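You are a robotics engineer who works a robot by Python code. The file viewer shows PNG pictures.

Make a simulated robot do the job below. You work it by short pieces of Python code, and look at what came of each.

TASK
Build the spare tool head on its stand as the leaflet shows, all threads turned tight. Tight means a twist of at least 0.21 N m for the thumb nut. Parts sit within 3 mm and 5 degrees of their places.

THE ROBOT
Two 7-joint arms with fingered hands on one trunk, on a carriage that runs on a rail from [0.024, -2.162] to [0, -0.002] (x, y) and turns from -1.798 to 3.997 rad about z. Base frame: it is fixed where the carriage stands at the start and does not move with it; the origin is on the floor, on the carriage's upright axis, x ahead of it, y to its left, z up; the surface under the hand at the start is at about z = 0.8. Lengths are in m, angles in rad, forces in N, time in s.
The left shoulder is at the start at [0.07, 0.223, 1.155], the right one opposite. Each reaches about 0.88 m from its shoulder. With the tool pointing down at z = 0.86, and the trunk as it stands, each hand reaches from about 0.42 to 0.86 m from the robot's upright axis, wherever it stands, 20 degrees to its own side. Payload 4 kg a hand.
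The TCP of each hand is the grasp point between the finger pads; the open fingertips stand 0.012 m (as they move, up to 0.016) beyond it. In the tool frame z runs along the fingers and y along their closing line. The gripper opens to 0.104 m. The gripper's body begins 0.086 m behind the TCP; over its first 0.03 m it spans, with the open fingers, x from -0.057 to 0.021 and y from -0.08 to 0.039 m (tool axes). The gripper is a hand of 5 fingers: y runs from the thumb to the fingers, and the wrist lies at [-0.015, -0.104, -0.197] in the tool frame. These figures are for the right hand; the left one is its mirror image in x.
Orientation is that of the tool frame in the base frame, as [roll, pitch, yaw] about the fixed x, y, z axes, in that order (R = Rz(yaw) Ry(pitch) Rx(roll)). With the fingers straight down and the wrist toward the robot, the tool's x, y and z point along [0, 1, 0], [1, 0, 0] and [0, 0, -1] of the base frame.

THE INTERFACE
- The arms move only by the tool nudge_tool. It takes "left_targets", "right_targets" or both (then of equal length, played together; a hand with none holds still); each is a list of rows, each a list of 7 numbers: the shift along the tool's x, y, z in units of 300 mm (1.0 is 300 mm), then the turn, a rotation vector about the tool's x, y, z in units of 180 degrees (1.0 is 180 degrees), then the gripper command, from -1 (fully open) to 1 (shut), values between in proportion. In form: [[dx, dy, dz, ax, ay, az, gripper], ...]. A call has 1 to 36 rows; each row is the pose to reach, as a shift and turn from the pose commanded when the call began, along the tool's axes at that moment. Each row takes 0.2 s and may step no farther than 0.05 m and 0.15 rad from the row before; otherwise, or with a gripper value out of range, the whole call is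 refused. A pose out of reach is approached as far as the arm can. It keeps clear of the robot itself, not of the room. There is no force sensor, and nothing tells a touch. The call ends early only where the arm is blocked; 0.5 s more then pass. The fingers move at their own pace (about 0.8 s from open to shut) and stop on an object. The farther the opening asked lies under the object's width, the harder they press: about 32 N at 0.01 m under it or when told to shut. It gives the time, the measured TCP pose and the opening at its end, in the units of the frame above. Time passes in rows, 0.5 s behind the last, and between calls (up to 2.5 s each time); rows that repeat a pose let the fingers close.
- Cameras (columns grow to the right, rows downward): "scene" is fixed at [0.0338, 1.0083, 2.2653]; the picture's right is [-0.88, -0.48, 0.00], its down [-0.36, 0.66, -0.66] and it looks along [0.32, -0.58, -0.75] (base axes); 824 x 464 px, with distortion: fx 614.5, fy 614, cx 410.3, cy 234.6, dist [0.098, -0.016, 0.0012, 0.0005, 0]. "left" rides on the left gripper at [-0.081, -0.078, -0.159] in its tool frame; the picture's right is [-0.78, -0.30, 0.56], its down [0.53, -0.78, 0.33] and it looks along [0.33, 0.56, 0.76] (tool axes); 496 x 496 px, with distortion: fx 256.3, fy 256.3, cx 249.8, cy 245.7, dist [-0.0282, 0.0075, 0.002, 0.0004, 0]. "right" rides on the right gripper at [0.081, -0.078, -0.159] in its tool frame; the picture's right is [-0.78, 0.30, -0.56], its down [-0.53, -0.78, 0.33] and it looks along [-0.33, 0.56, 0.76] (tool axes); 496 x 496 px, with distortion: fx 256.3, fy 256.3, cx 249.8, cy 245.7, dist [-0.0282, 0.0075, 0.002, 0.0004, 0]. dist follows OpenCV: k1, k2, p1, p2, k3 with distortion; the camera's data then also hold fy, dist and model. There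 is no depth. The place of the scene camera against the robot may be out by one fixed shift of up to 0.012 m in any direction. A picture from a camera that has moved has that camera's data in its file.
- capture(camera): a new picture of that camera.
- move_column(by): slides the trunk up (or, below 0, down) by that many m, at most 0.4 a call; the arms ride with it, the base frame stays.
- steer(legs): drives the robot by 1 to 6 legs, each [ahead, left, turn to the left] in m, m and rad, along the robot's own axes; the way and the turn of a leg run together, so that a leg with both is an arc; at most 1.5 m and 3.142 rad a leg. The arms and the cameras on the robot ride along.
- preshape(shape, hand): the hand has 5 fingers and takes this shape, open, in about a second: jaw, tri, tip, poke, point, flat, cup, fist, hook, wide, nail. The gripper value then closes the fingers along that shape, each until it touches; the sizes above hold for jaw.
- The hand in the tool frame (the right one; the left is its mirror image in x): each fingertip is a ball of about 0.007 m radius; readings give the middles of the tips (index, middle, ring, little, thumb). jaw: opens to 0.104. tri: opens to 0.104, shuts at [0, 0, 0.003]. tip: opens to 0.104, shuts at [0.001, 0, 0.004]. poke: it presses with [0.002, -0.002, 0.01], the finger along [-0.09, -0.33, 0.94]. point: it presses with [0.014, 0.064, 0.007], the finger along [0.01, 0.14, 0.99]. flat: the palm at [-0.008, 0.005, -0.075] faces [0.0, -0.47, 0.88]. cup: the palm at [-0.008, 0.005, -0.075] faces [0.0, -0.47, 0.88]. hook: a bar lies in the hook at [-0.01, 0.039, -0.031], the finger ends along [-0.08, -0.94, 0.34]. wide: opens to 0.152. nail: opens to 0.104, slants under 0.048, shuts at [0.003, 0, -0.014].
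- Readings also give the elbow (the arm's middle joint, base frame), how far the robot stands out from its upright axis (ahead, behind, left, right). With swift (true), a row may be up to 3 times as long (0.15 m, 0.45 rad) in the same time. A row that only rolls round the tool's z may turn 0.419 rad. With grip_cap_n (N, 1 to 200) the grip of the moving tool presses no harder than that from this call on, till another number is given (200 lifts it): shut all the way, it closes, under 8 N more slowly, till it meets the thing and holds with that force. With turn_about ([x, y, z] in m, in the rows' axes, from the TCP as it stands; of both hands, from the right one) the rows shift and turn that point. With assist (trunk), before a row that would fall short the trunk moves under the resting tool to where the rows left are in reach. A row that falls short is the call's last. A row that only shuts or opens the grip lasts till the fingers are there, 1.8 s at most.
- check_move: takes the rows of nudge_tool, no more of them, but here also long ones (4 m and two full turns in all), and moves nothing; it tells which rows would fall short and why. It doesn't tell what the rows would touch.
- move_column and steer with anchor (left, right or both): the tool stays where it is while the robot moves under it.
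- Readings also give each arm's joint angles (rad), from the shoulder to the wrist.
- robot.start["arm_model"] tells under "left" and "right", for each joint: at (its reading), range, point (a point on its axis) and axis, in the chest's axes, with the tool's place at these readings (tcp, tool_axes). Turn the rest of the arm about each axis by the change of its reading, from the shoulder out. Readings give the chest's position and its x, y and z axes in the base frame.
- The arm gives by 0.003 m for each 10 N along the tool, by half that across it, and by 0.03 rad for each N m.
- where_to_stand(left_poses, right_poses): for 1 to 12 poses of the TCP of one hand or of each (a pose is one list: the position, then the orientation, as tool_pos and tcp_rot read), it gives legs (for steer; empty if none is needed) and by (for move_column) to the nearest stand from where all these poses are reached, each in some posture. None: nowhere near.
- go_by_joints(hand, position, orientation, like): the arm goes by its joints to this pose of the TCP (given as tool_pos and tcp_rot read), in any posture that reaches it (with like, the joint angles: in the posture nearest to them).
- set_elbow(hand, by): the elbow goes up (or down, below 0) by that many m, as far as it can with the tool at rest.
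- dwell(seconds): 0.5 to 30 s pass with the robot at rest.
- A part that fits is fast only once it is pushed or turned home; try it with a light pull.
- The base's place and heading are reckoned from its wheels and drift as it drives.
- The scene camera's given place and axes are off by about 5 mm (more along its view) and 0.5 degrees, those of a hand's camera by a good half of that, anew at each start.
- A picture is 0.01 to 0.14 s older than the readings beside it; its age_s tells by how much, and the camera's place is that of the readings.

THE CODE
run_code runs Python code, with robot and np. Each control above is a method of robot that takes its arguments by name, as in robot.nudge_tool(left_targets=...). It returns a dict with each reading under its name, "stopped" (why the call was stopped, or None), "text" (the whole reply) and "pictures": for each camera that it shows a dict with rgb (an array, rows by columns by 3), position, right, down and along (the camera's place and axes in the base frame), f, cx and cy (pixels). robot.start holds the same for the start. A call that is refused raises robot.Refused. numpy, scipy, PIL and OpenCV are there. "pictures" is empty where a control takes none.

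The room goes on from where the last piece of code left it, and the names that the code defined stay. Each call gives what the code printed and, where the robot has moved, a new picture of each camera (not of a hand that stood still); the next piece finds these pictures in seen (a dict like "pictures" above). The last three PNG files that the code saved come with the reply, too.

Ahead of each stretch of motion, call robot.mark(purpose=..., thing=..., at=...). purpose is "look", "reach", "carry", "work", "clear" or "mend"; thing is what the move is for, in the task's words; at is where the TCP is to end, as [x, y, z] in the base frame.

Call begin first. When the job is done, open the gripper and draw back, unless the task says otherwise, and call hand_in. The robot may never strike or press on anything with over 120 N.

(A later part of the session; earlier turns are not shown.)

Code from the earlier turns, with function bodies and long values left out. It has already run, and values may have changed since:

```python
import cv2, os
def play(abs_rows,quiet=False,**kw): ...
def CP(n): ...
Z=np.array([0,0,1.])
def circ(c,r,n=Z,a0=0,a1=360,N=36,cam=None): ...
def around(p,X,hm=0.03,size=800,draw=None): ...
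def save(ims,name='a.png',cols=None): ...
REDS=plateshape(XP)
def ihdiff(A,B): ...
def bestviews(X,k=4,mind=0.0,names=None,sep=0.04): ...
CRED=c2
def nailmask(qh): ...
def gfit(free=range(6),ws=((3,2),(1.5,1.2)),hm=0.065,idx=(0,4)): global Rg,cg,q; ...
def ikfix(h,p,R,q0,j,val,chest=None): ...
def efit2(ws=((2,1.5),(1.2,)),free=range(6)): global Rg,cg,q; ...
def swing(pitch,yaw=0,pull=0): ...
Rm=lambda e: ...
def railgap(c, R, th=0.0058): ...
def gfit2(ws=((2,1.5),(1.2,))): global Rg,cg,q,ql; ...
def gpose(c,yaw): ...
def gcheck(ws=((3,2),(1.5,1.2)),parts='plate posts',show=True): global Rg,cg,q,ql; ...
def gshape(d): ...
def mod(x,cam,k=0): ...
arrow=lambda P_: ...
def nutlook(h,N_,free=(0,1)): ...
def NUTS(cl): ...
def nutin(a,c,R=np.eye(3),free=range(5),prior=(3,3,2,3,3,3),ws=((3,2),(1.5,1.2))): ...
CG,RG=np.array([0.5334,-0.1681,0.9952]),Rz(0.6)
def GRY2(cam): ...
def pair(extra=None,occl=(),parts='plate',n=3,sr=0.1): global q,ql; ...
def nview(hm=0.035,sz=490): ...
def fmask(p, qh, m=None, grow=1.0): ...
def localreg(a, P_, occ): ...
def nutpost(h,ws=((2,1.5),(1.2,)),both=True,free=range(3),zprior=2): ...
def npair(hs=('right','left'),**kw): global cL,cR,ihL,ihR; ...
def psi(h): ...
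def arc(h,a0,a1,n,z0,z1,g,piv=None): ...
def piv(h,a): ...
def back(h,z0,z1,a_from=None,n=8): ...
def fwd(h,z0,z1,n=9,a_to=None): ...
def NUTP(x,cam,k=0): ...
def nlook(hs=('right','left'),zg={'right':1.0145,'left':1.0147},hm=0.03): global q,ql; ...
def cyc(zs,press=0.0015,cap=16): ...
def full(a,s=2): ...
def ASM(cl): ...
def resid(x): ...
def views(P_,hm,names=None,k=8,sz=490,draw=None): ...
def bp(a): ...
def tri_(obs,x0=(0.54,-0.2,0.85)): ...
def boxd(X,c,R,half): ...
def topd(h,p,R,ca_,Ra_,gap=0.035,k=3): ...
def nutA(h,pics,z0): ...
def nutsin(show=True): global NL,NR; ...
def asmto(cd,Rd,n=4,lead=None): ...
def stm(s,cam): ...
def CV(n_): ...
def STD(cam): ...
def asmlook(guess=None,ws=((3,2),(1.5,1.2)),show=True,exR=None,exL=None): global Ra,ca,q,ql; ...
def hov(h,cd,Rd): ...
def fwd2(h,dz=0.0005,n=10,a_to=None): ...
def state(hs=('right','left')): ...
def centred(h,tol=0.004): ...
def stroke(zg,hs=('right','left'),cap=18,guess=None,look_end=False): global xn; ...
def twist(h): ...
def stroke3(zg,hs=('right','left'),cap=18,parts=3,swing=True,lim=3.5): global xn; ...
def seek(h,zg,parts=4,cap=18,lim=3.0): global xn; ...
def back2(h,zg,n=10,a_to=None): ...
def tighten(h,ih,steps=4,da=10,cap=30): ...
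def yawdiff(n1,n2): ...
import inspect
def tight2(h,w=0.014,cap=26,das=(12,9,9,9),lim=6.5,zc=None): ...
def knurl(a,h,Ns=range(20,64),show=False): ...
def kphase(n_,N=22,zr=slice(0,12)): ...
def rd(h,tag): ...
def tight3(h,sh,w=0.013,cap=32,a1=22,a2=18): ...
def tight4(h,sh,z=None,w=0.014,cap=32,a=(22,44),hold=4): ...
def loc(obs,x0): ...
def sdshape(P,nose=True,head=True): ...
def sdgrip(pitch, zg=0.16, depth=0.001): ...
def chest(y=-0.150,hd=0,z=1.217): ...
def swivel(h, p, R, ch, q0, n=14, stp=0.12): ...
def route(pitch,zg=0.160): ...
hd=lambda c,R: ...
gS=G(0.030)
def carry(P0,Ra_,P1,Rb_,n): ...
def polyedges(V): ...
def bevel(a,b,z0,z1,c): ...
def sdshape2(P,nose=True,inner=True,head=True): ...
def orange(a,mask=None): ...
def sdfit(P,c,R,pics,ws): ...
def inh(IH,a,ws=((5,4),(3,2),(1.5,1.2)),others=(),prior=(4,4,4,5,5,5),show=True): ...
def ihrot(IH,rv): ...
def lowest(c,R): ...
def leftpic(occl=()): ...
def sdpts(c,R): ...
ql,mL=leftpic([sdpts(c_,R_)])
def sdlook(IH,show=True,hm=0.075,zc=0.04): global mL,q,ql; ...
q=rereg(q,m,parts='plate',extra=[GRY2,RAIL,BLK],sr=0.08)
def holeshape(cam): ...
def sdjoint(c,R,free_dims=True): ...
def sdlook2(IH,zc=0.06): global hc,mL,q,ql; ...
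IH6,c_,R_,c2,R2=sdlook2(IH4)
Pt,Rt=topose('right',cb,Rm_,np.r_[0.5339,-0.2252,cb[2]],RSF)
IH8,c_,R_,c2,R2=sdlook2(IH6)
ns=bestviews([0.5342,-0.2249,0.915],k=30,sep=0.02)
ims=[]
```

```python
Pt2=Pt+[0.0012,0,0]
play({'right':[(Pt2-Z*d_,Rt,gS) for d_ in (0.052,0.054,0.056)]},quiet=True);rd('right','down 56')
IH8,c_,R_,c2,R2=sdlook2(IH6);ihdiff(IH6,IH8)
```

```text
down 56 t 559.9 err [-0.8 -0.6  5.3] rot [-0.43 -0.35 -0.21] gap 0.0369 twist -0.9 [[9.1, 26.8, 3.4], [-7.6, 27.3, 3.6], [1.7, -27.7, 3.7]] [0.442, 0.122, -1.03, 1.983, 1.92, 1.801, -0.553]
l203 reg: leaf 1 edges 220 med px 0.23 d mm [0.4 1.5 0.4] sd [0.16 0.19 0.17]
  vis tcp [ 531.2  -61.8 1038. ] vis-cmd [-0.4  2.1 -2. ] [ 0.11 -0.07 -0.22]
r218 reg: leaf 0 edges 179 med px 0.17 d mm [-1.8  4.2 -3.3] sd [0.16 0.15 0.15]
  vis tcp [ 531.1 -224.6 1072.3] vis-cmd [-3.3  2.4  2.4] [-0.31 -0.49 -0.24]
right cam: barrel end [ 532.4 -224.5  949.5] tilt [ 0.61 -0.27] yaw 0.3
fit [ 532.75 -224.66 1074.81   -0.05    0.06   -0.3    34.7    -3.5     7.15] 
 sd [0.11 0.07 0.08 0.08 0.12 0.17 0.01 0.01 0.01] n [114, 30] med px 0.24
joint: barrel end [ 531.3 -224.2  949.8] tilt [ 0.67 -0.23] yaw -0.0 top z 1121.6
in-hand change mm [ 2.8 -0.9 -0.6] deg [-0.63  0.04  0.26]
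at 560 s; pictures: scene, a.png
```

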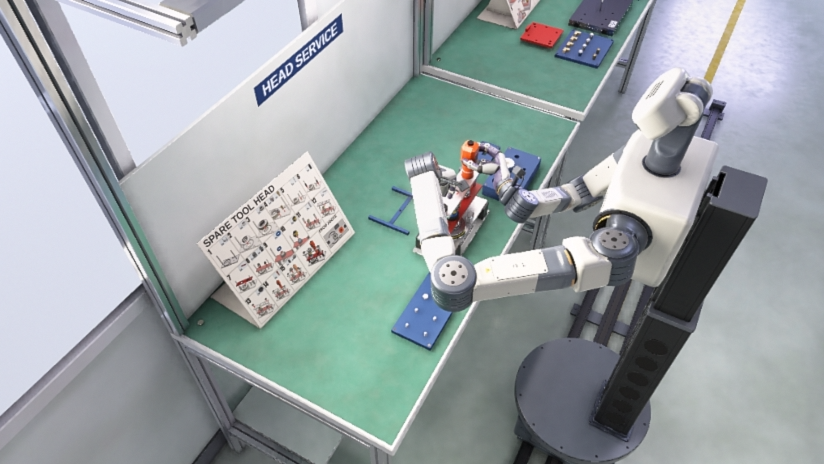

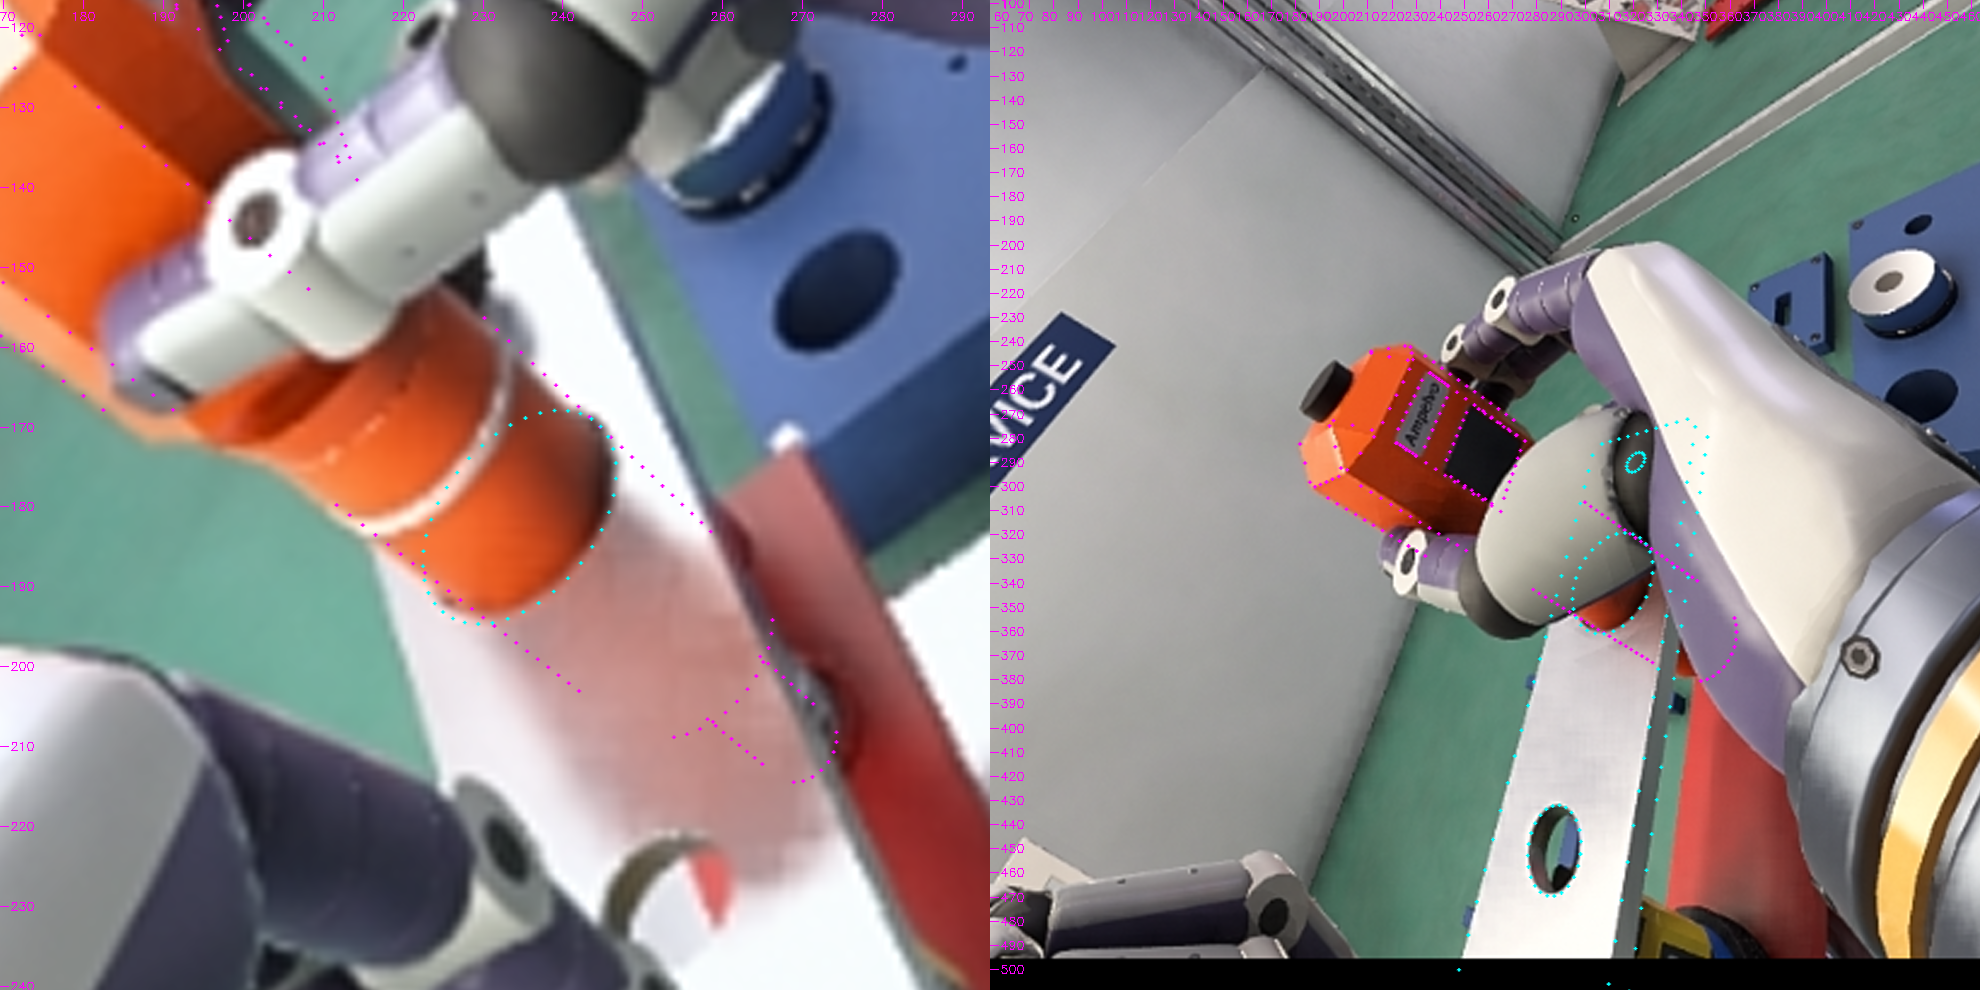

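```python
robot.mark(purpose='mend',thing='screwdriver: nose caught at the red plate',at=list(Pt2-Z*0.058))
Pt3=Pt+[0.0017,0,0]
play({'right':[(Pt3-Z*d_,Rt,gS) for d_ in (0.050,0.047)]},quiet=True);rd('right','up 47')
IH9,c_,R_,c2,R2=sdlook2(IH6);ihdiff(IH6,IH9)
```

```text
up 47 t 560.8 err [-0.2 -0.2 -1.1] rot [-0.14  0.15 -0.28] gap 0.0373 twist -0.7 [[7.7, 26.8, 3.9], [-9.7, 27.5, 4.0], [-0.3, -28.8, 2.6]] [0.447, 0.115, -1.023, 1.995, 1.929, 1.806, -0.574]
l204 reg: leaf 1 edges 228 med px 0.23 d mm [-1.   1.  -0.3] sd [0.16 0.18 0.17]
  vis tcp [ 532.5  -61.7 1037.5] vis-cmd [ 0.9  2.2 -2.5] [ 0.09 -0.01 -0.25]
r219 reg: leaf 0 edges 166 med px 0.19 d mm [-1.4  3.1 -2.7] sd [0.16 0.15 0.15]
  vis tcp [ 531.8 -224.3 1076.1] vis-cmd [-3.2  2.7 -2.9] [-0.02  0.1  -0.22]
right cam: barrel end [ 532.2 -224.9  950.7] tilt [ 1.14 -0.07] yaw 0.5
fit [ 533.72 -224.64 1075.96   -0.03    0.25   -0.26   34.7    -3.5     7.15] 
 sd [0.1  0.07 0.08 0.09 0.13 0.17 0.01 0.01 0.01] n [109, 35] med px 0.24
joint: barrel end [ 530.7 -224.5  951. ] tilt [ 1.39 -0.04] yaw 0.3 top z 1122.7
in-hand change mm [ 0.3  0.7 -0.2] deg [-0.42  0.09 -0.23]
at 561 s; pictures: scene, right, a.png
```

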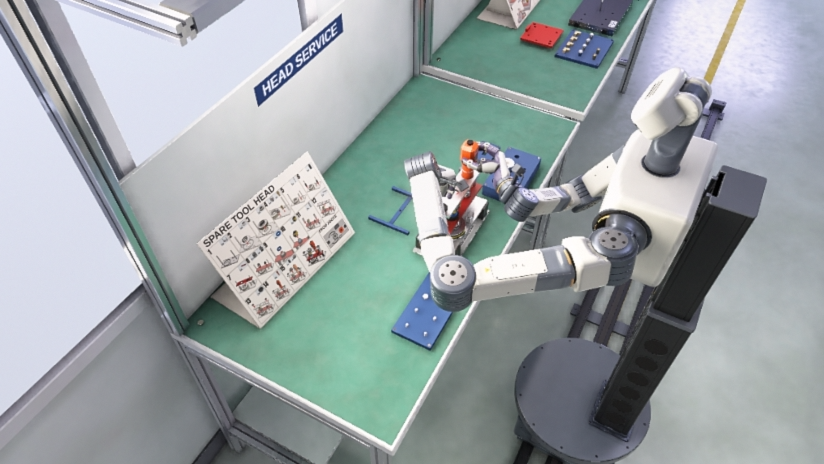

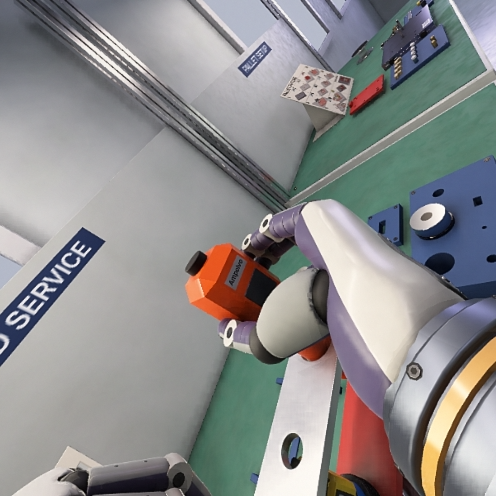

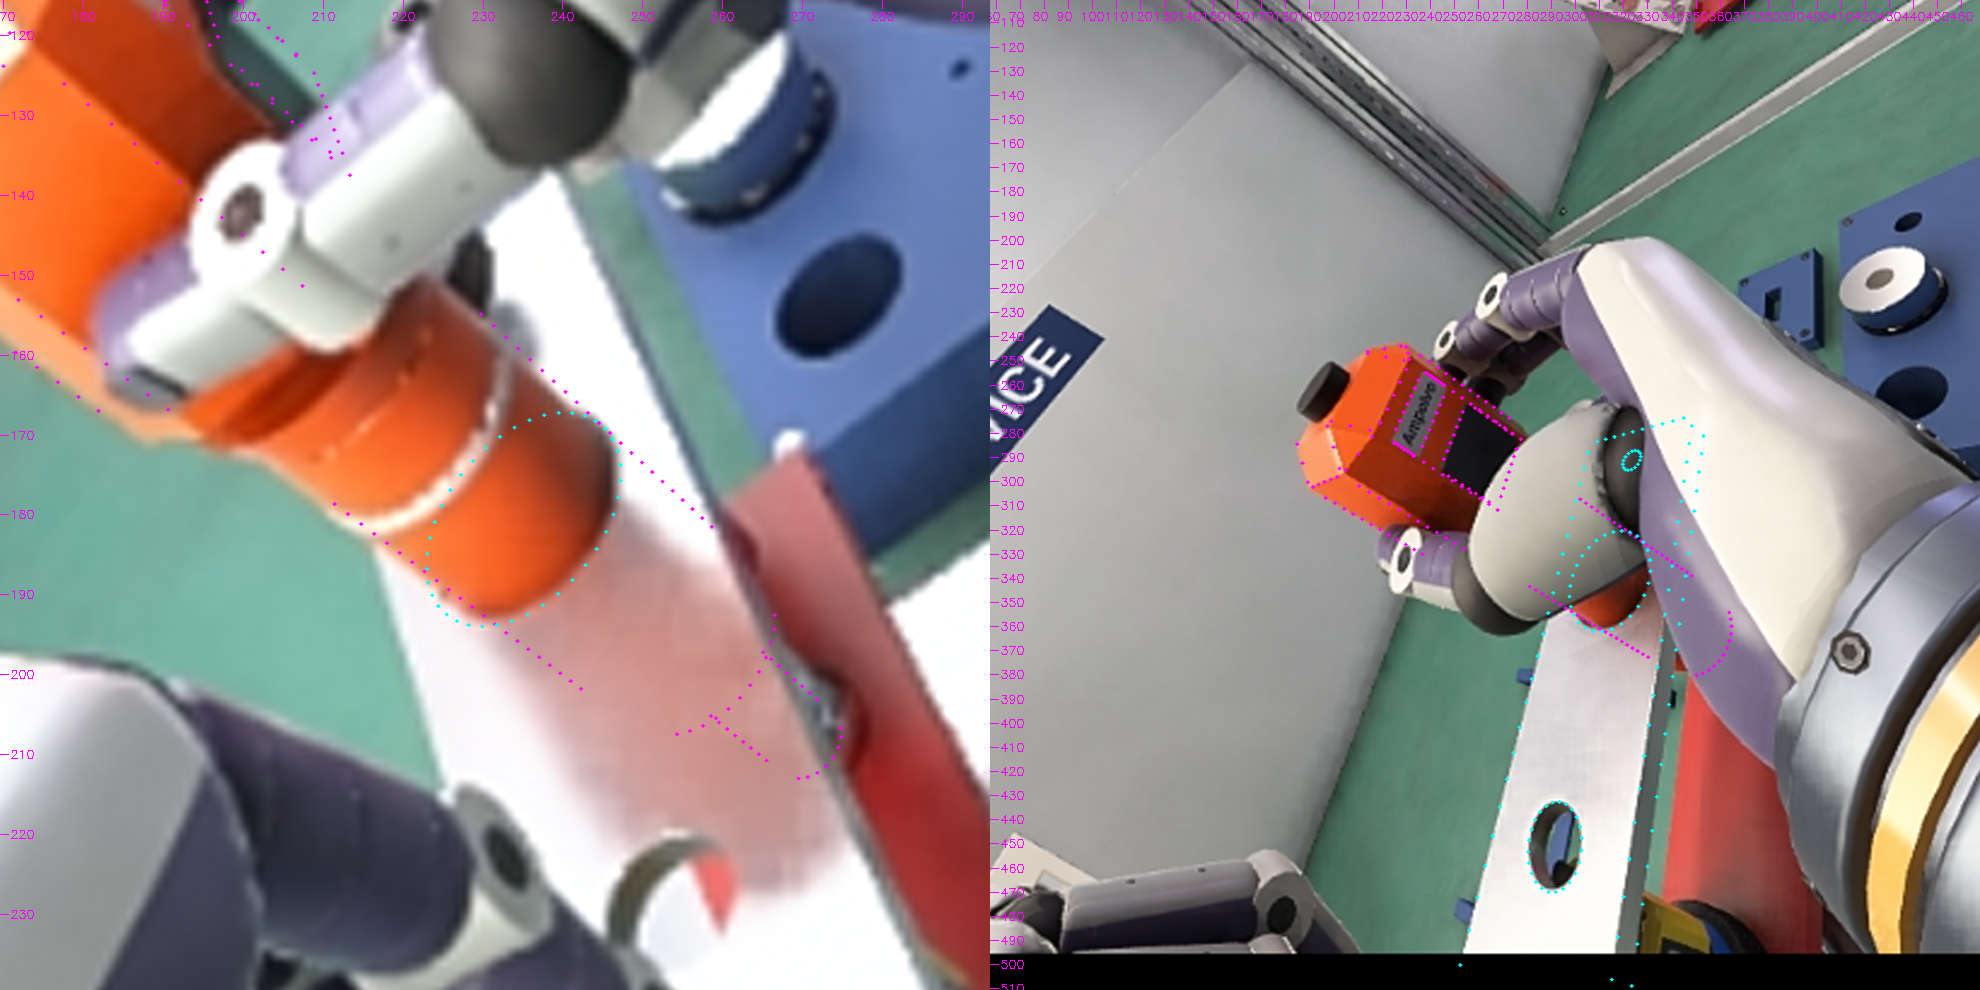

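```python
print(CRED,CG)
save([around(ql,np.array([0.534,-0.225,0.94]),0.05,990),around(q,np.array([0.534,-0.225,0.95]),0.06,990)],'a.png')
```

```text
[ 0.5336 -0.1684  0.9125] [ 0.5334 -0.1681  0.9952]
at 561 s; pictures: a.png
```

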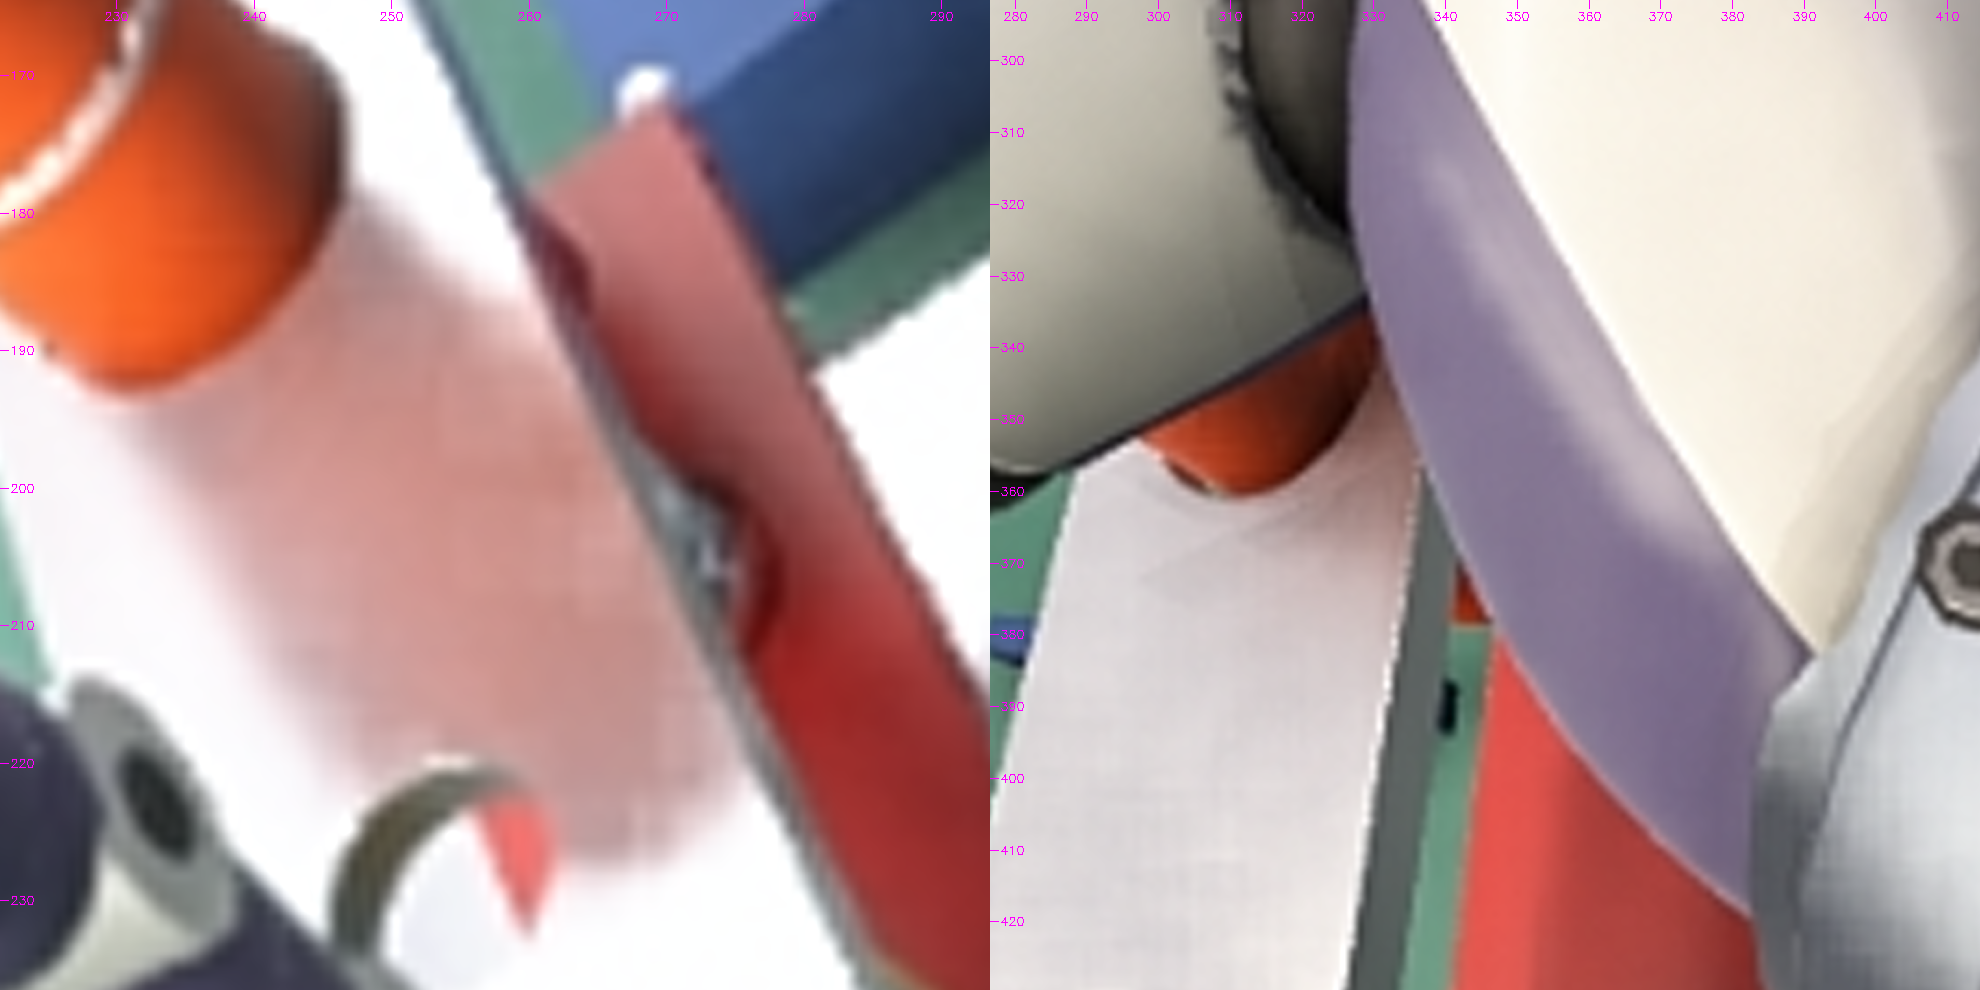

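```python
play({'right':[(Pt3-Z*d_,Rt,gS) for d_ in (0.049,0.051,0.053,0.055)]},quiet=True);rd('right','down 55')
IH9,c_,R_,c2,R2=sdlook2(IH6);ihdiff(IH6,IH9)
```

```text
down 55 t 562.0 err [-2.3 -1.7  5.4] rot [-0.15 -0.45 -0.21] gap 0.0368 twist -0.0 [[8.5, 26.4, 3.9], [-7.8, 27.0, 4.0], [0.4, -28.3, 3.3]] [0.438, 0.12, -1.025, 1.986, 1.918, 1.798, -0.555]
l205 reg: leaf 1 edges 225 med px 0.21 d mm [-1.2 -0.1  0.9] sd [0.16 0.17 0.17]
  vis tcp [ 531.3  -61.7 1038.2] vis-cmd [-0.3  2.2 -1.8] [ 0.15 -0.08 -0.04]
r220 reg: leaf 0 edges 169 med px 0.17 d mm [ 0.   4.  -1.9] sd [0.16 0.16 0.15]
  vis tcp [ 531.1 -224.6 1073.1] vis-cmd [-3.9  2.4  2.1] [-0.11 -0.5  -0.24]
right cam: barrel end [ 532.2 -224.7  949.7] tilt [ 0.58 -0.19] yaw 0.2
fit [ 533.28 -225.   1074.73   -0.03   -0.01   -0.12   34.7    -3.5     7.15] 
 sd [0.1  0.07 0.08 0.09 0.14 0.16 0.01 0.01 0.01] n [110, 37] med px 0.22
joint: barrel end [ 532.  -224.7  949.7] tilt [ 0.57 -0.16] yaw 0.1 top z 1121.5
in-hand change mm [ 2.2 -0.1 -0.8] deg [-0.67  0.04 -0.02]
at 562 s; pictures: scene, right, a.png
```

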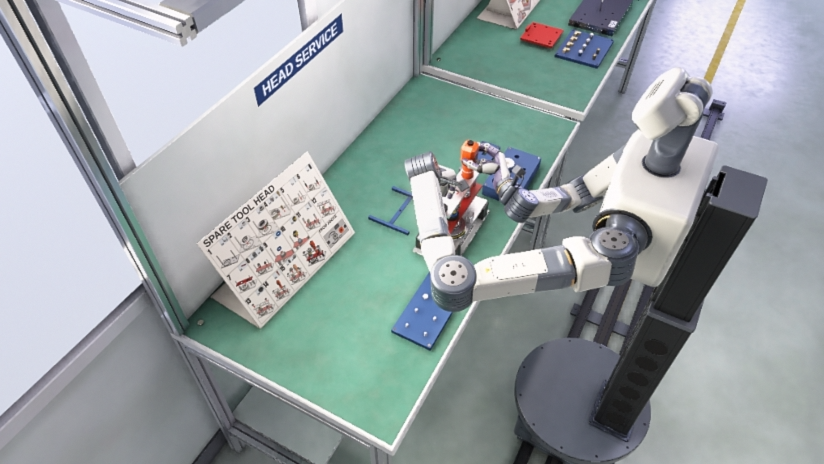

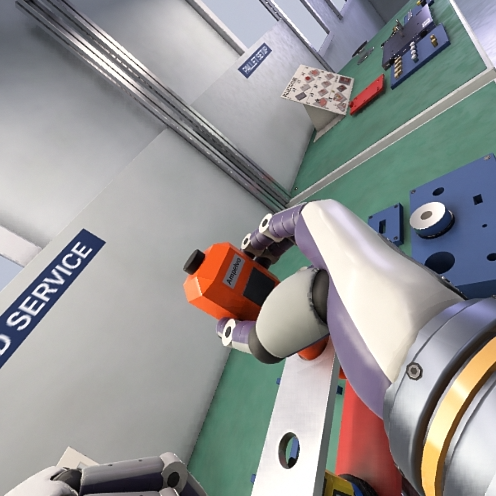

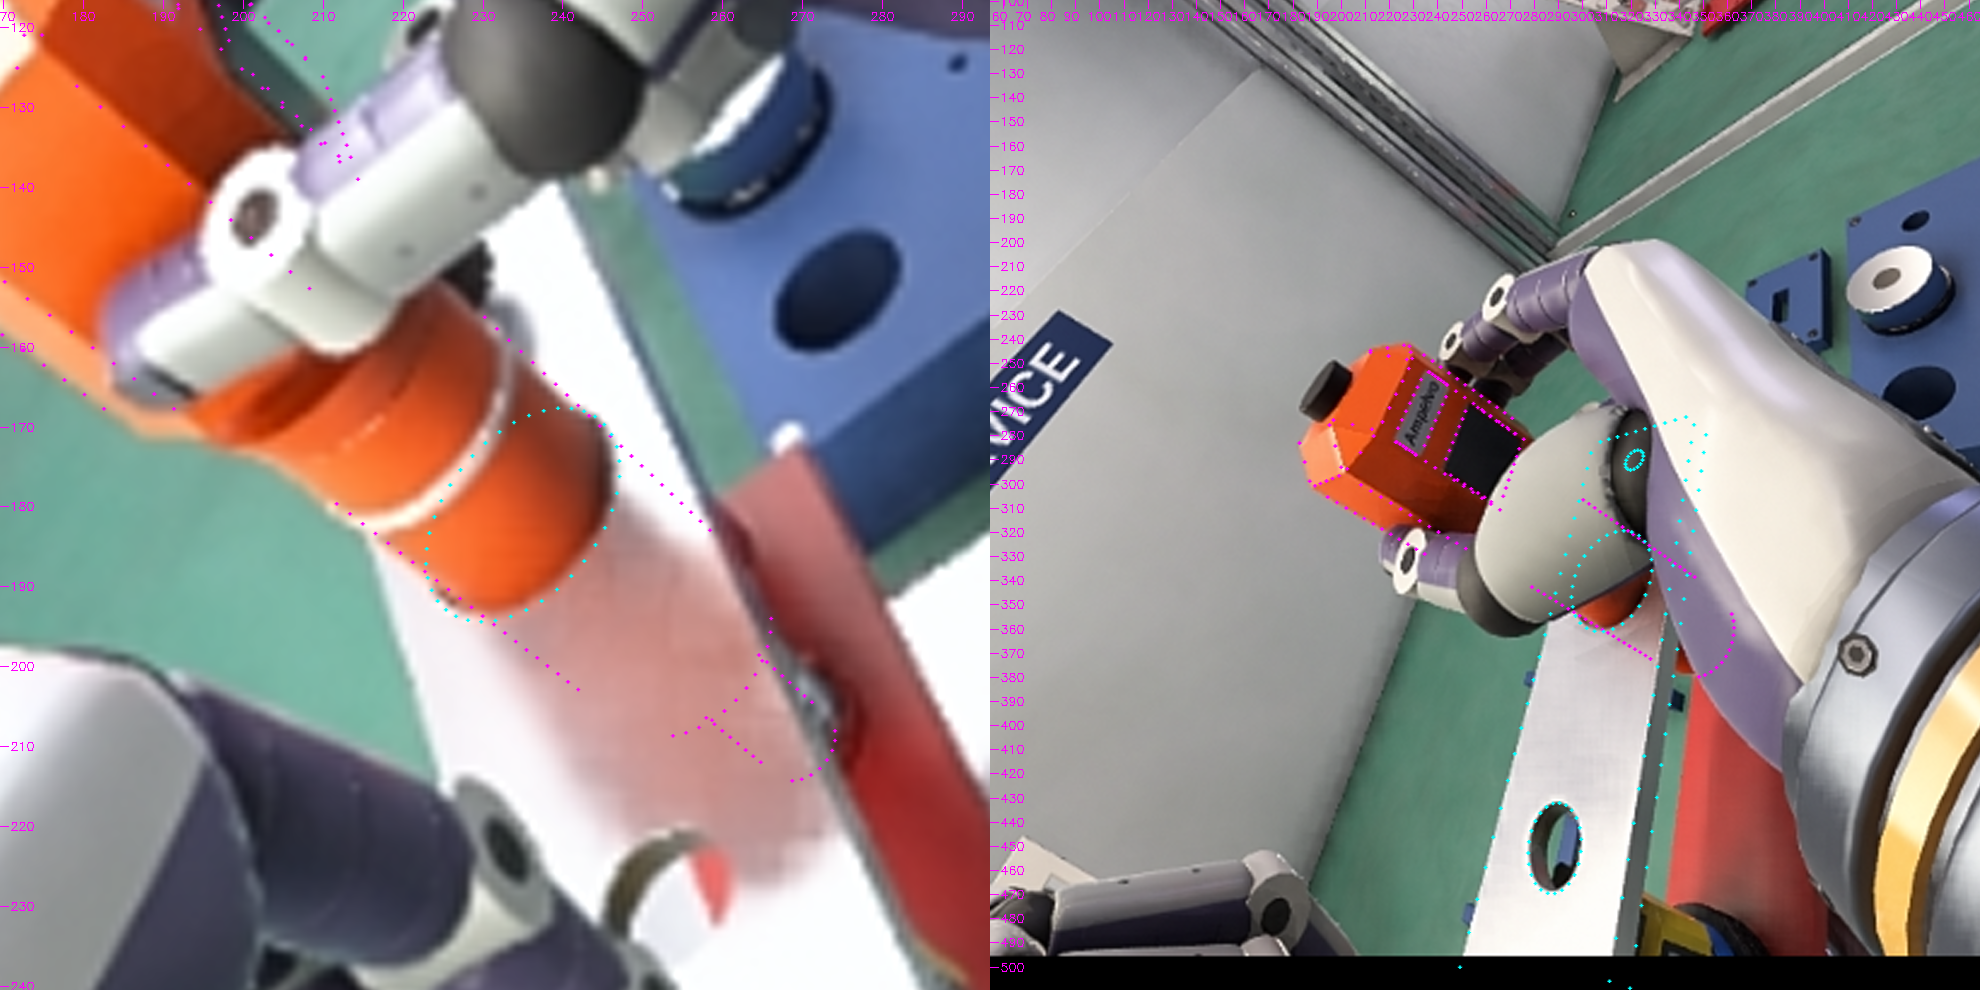

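```python
play({'right':[(Pt3-Z*0.0505,Rt,gS)]},quiet=True);rd('right','ease')
ims=[]
for n_,X_ in(('l198',(0.599,-0.326,1.035)),('l199',(0.534,-0.223,1.025)),('r18',(0.765,-0.615,0.815)),('r210',(0.765,-0.615,0.815))):
    a=CP(n_);ims.append(around(a,np.array(X_),0.032,900))
save(ims,'a.png',cols=2)
```

```text
ease t 562.5 err [-0.3 -0.9  1.2] rot [-0.21 -0.07 -0.22] gap 0.0368 twist -0.0 [[8.5, 26.4, 3.9], [-7.8, 27.0, 4.0], [0.4, -28.3, 3.3]] [0.442, 0.117, -1.021, 1.99, 1.923, 1.799, -0.567]
at 562 s; pictures: scene, a.png
```

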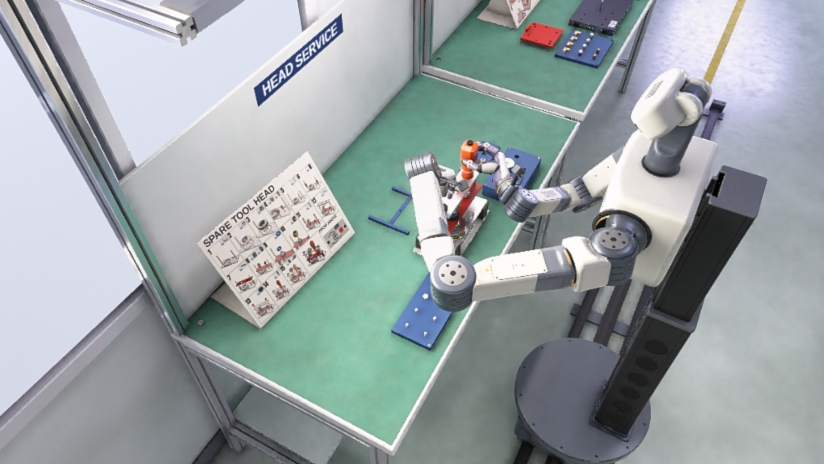

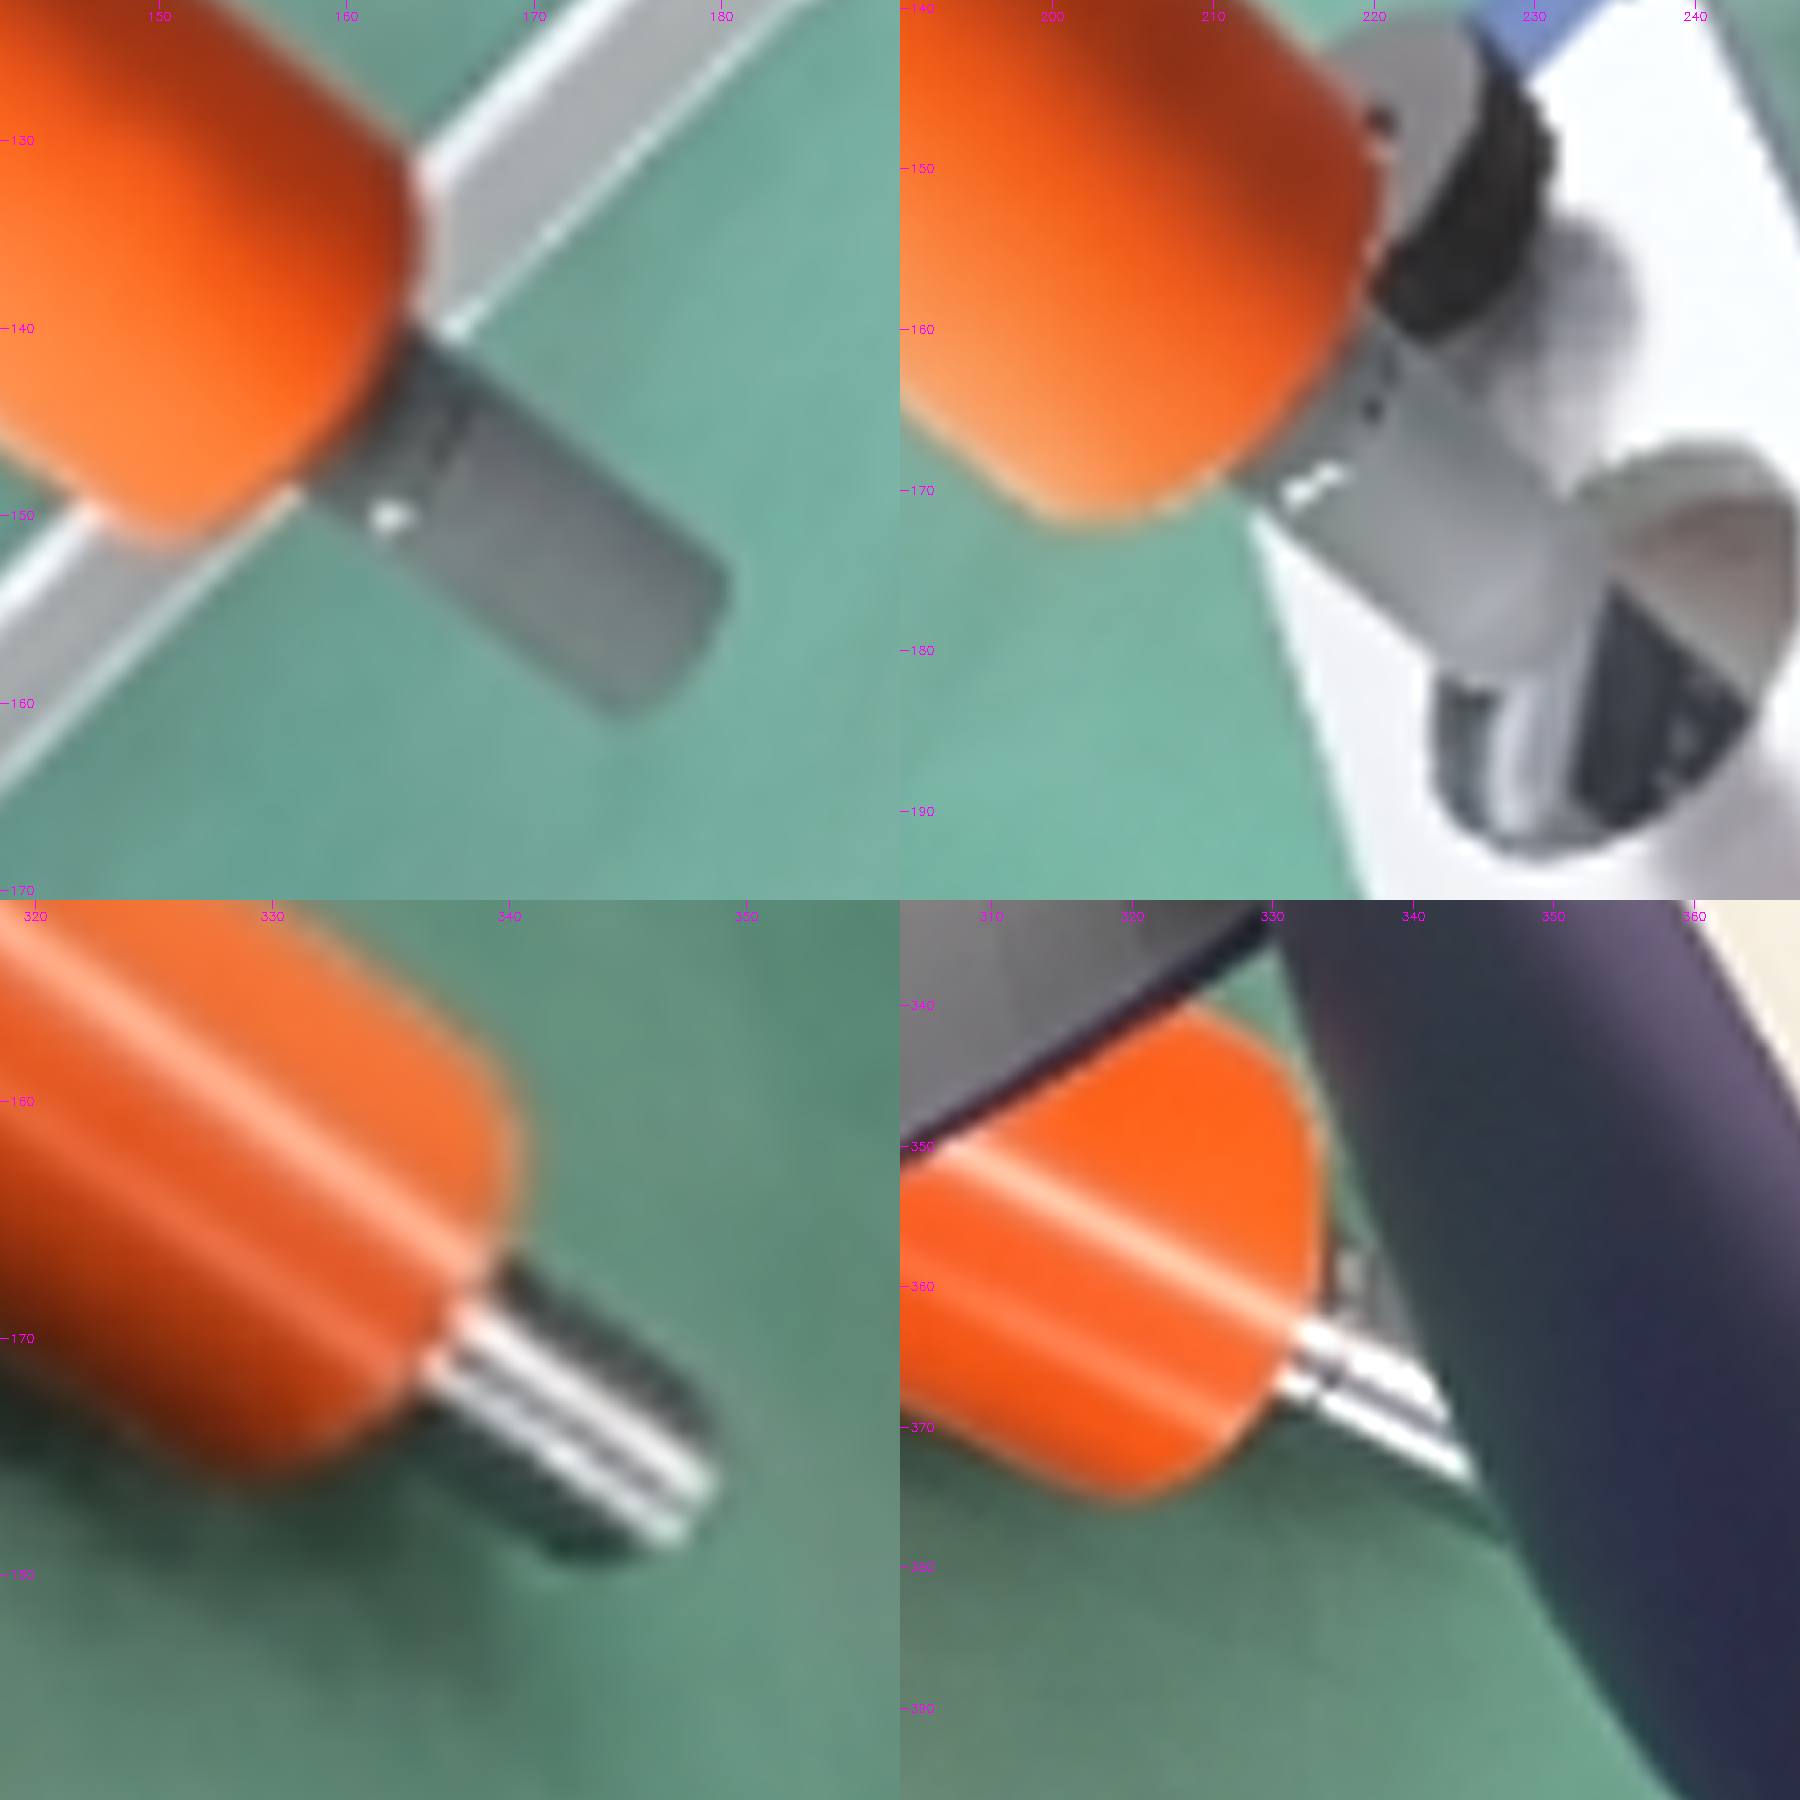

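```python
robot.mark(purpose='mend',thing='screwdriver: stir the nose into the red plate',at=list(Pt3-Z*0.056))
C_=Pt3-Z*0.0518
r_=[(C_+0.0045*np.array([np.cos(t),np.sin(t),0]),Rt,gS) for t in np.radians([180,180,225,270,315,0,45,90,135,180])]+[(C_+[-0.001,0,-0.001],Rt,gS),(Pt3-Z*0.055,Rt,gS)]
play({'right':r_},quiet=True);rd('right','stir')
IH9,c_,R_,c2,R2=sdlook2(IH6);ihdiff(IH6,IH9)
```

```text
stir t 565.1 err [-0.9 -1.3  0.7] rot [ 0.07  0.06 -0.22] gap 0.0375 twist 0.4 [[7.8, 27.0, 4.6], [-8.7, 26.5, 4.7], [-0.8, -28.1, 3.3]] [0.438, 0.12, -1.028, 1.984, 1.927, 1.801, -0.553]
l206 reg: leaf 1 edges 223 med px 0.19 d mm [ 0.8  0.2 -0.2] sd [0.16 0.16 0.16]
  vis tcp [ 532.5  -61.6 1037.1] vis-cmd [ 0.8  2.3 -2.9] [ 0.05 -0.04 -0.26]
r221 reg: leaf 0 edges 160 med px 0.17 d mm [-1.7  3.1 -3.1] sd [0.18 0.16 0.15]
  vis tcp [ 531.9 -224.2 1068.9] vis-cmd [-3.1  2.8 -2.1] [-0.02 -0.09 -0.22]
right cam: barrel end [ 535.1 -224.8  943.4] tilt [-0.17 -0.01] yaw 0.4
fit [ 533.84 -224.56 1068.52   -0.05    0.33   -0.18   34.7    -3.5     7.15] 
 sd [0.12 0.08 0.1  0.11 0.17 0.17 0.01 0.01 0.01] n [103, 28] med px 0.24
joint: barrel end [ 533.5 -224.6  943.5] tilt [0.16 0.04] yaw 0.2 top z 1115.3
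in-hand change mm [0.1 0.9 2.9] deg [-0.58  1.21 -0.31]
at 565 s; pictures: scene, right, a.png
```

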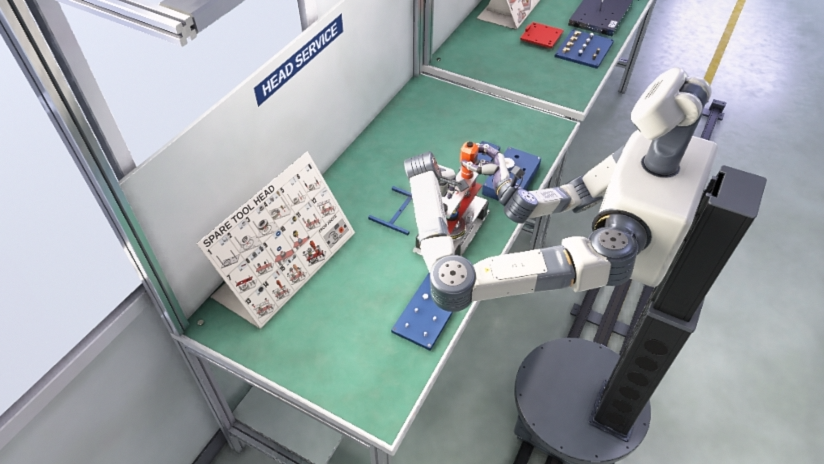

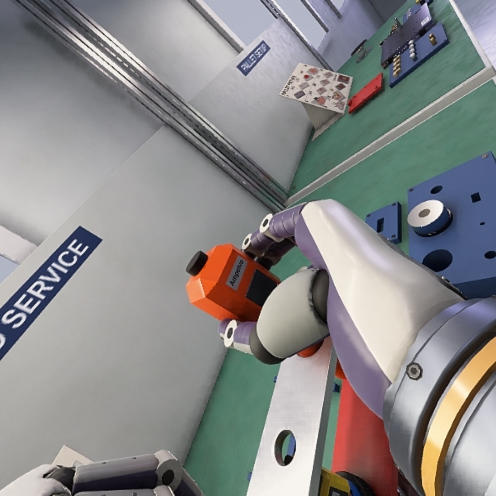

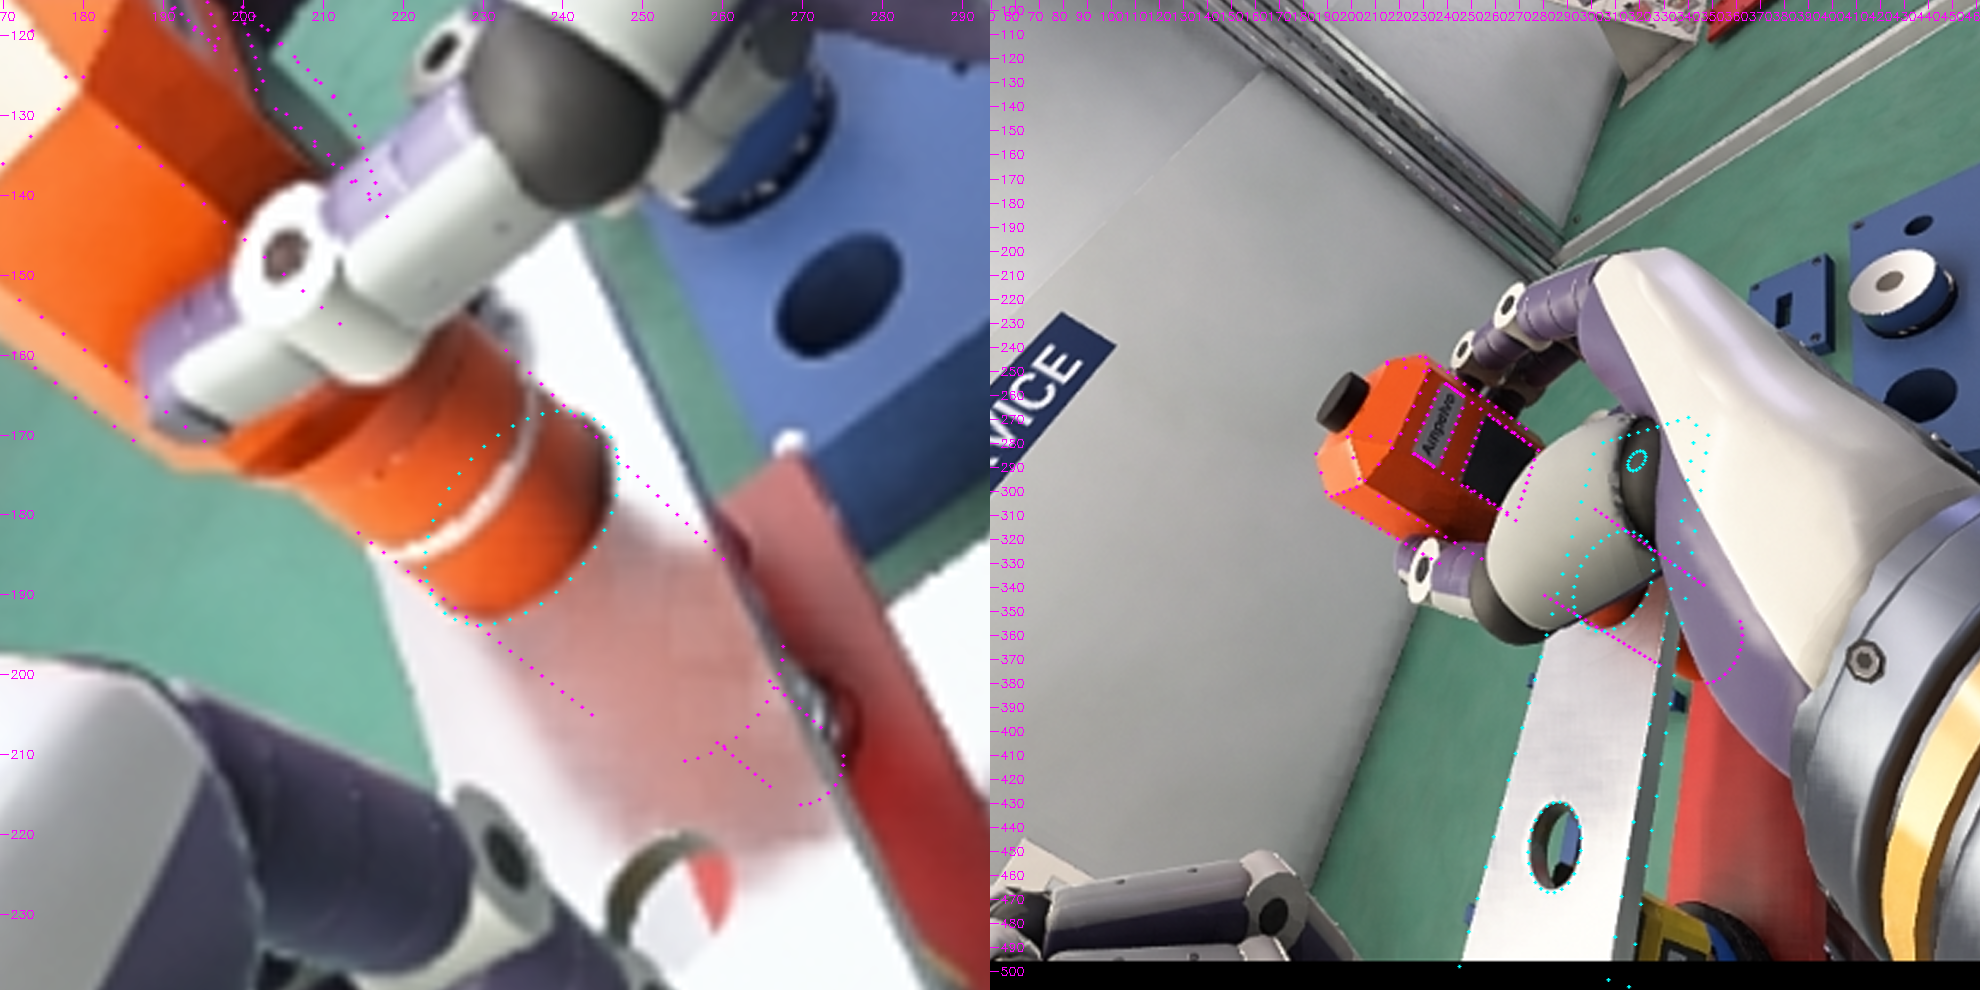

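```python
robot.mark(purpose='work',thing='screwdriver: press home on the bit',at=list(Pt3-Z*0.066))
play({'right':[(Pt3-Z*d_,Rt,gS) for d_ in (0.058,0.061,0.064,0.066)]},quiet=True);rd('right','down 66')
IH9,c_,R_,c2,R2=sdlook2(IH6);ihdiff(IH6,IH9)
```

```text
down 66 t 566.1 err [-1.1 -2.2  3.9] rot [-0.08 -0.36 -0.21] gap 0.0372 twist 0.2 [[9.8, 27.0, 4.4], [-8.7, 26.5, 4.7], [0.3, -28.1, 2.5]] [0.426, 0.127, -1.03, 1.969, 1.918, 1.791, -0.525]
l207 reg: leaf 1 edges 215 med px 0.22 d mm [0.2 1.7 0.4] sd [0.17 0.17 0.17]
  vis tcp [ 531.4  -61.7 1037.7] vis-cmd [-0.2  2.2 -2.3] [ 0.06 -0.07 -0.27]
r222 reg: leaf 0 edges 131 med px 0.16 d mm [-2.9  3.3 -2.1] sd [0.28 0.2  0.24]
  vis tcp [ 530.5 -224.2 1062.7] vis-cmd [-4.5  2.8  2.7] [ 0.02 -0.39 -0.03]
right cam: barrel end [ 535.6 -224.9  938.7] tilt [-0.99 -0.04] yaw 0.6
fit [ 532.72 -224.79 1062.56    0.61    2.58    0.05   34.7    -3.5     7.15] 
 sd [0.11 0.08 0.1  0.12 0.18 0.17 0.01 0.01 0.01] n [103, 37] med px 0.27
joint: barrel end [ 529.3 -223.4  937.6] tilt [ 1.58 -0.65] yaw 0.6 top z 1109.3
in-hand change mm [1.6 1.1 4.4] deg [-0.6   1.73 -0.35]
at 566 s; pictures: scene, right, a.png
```

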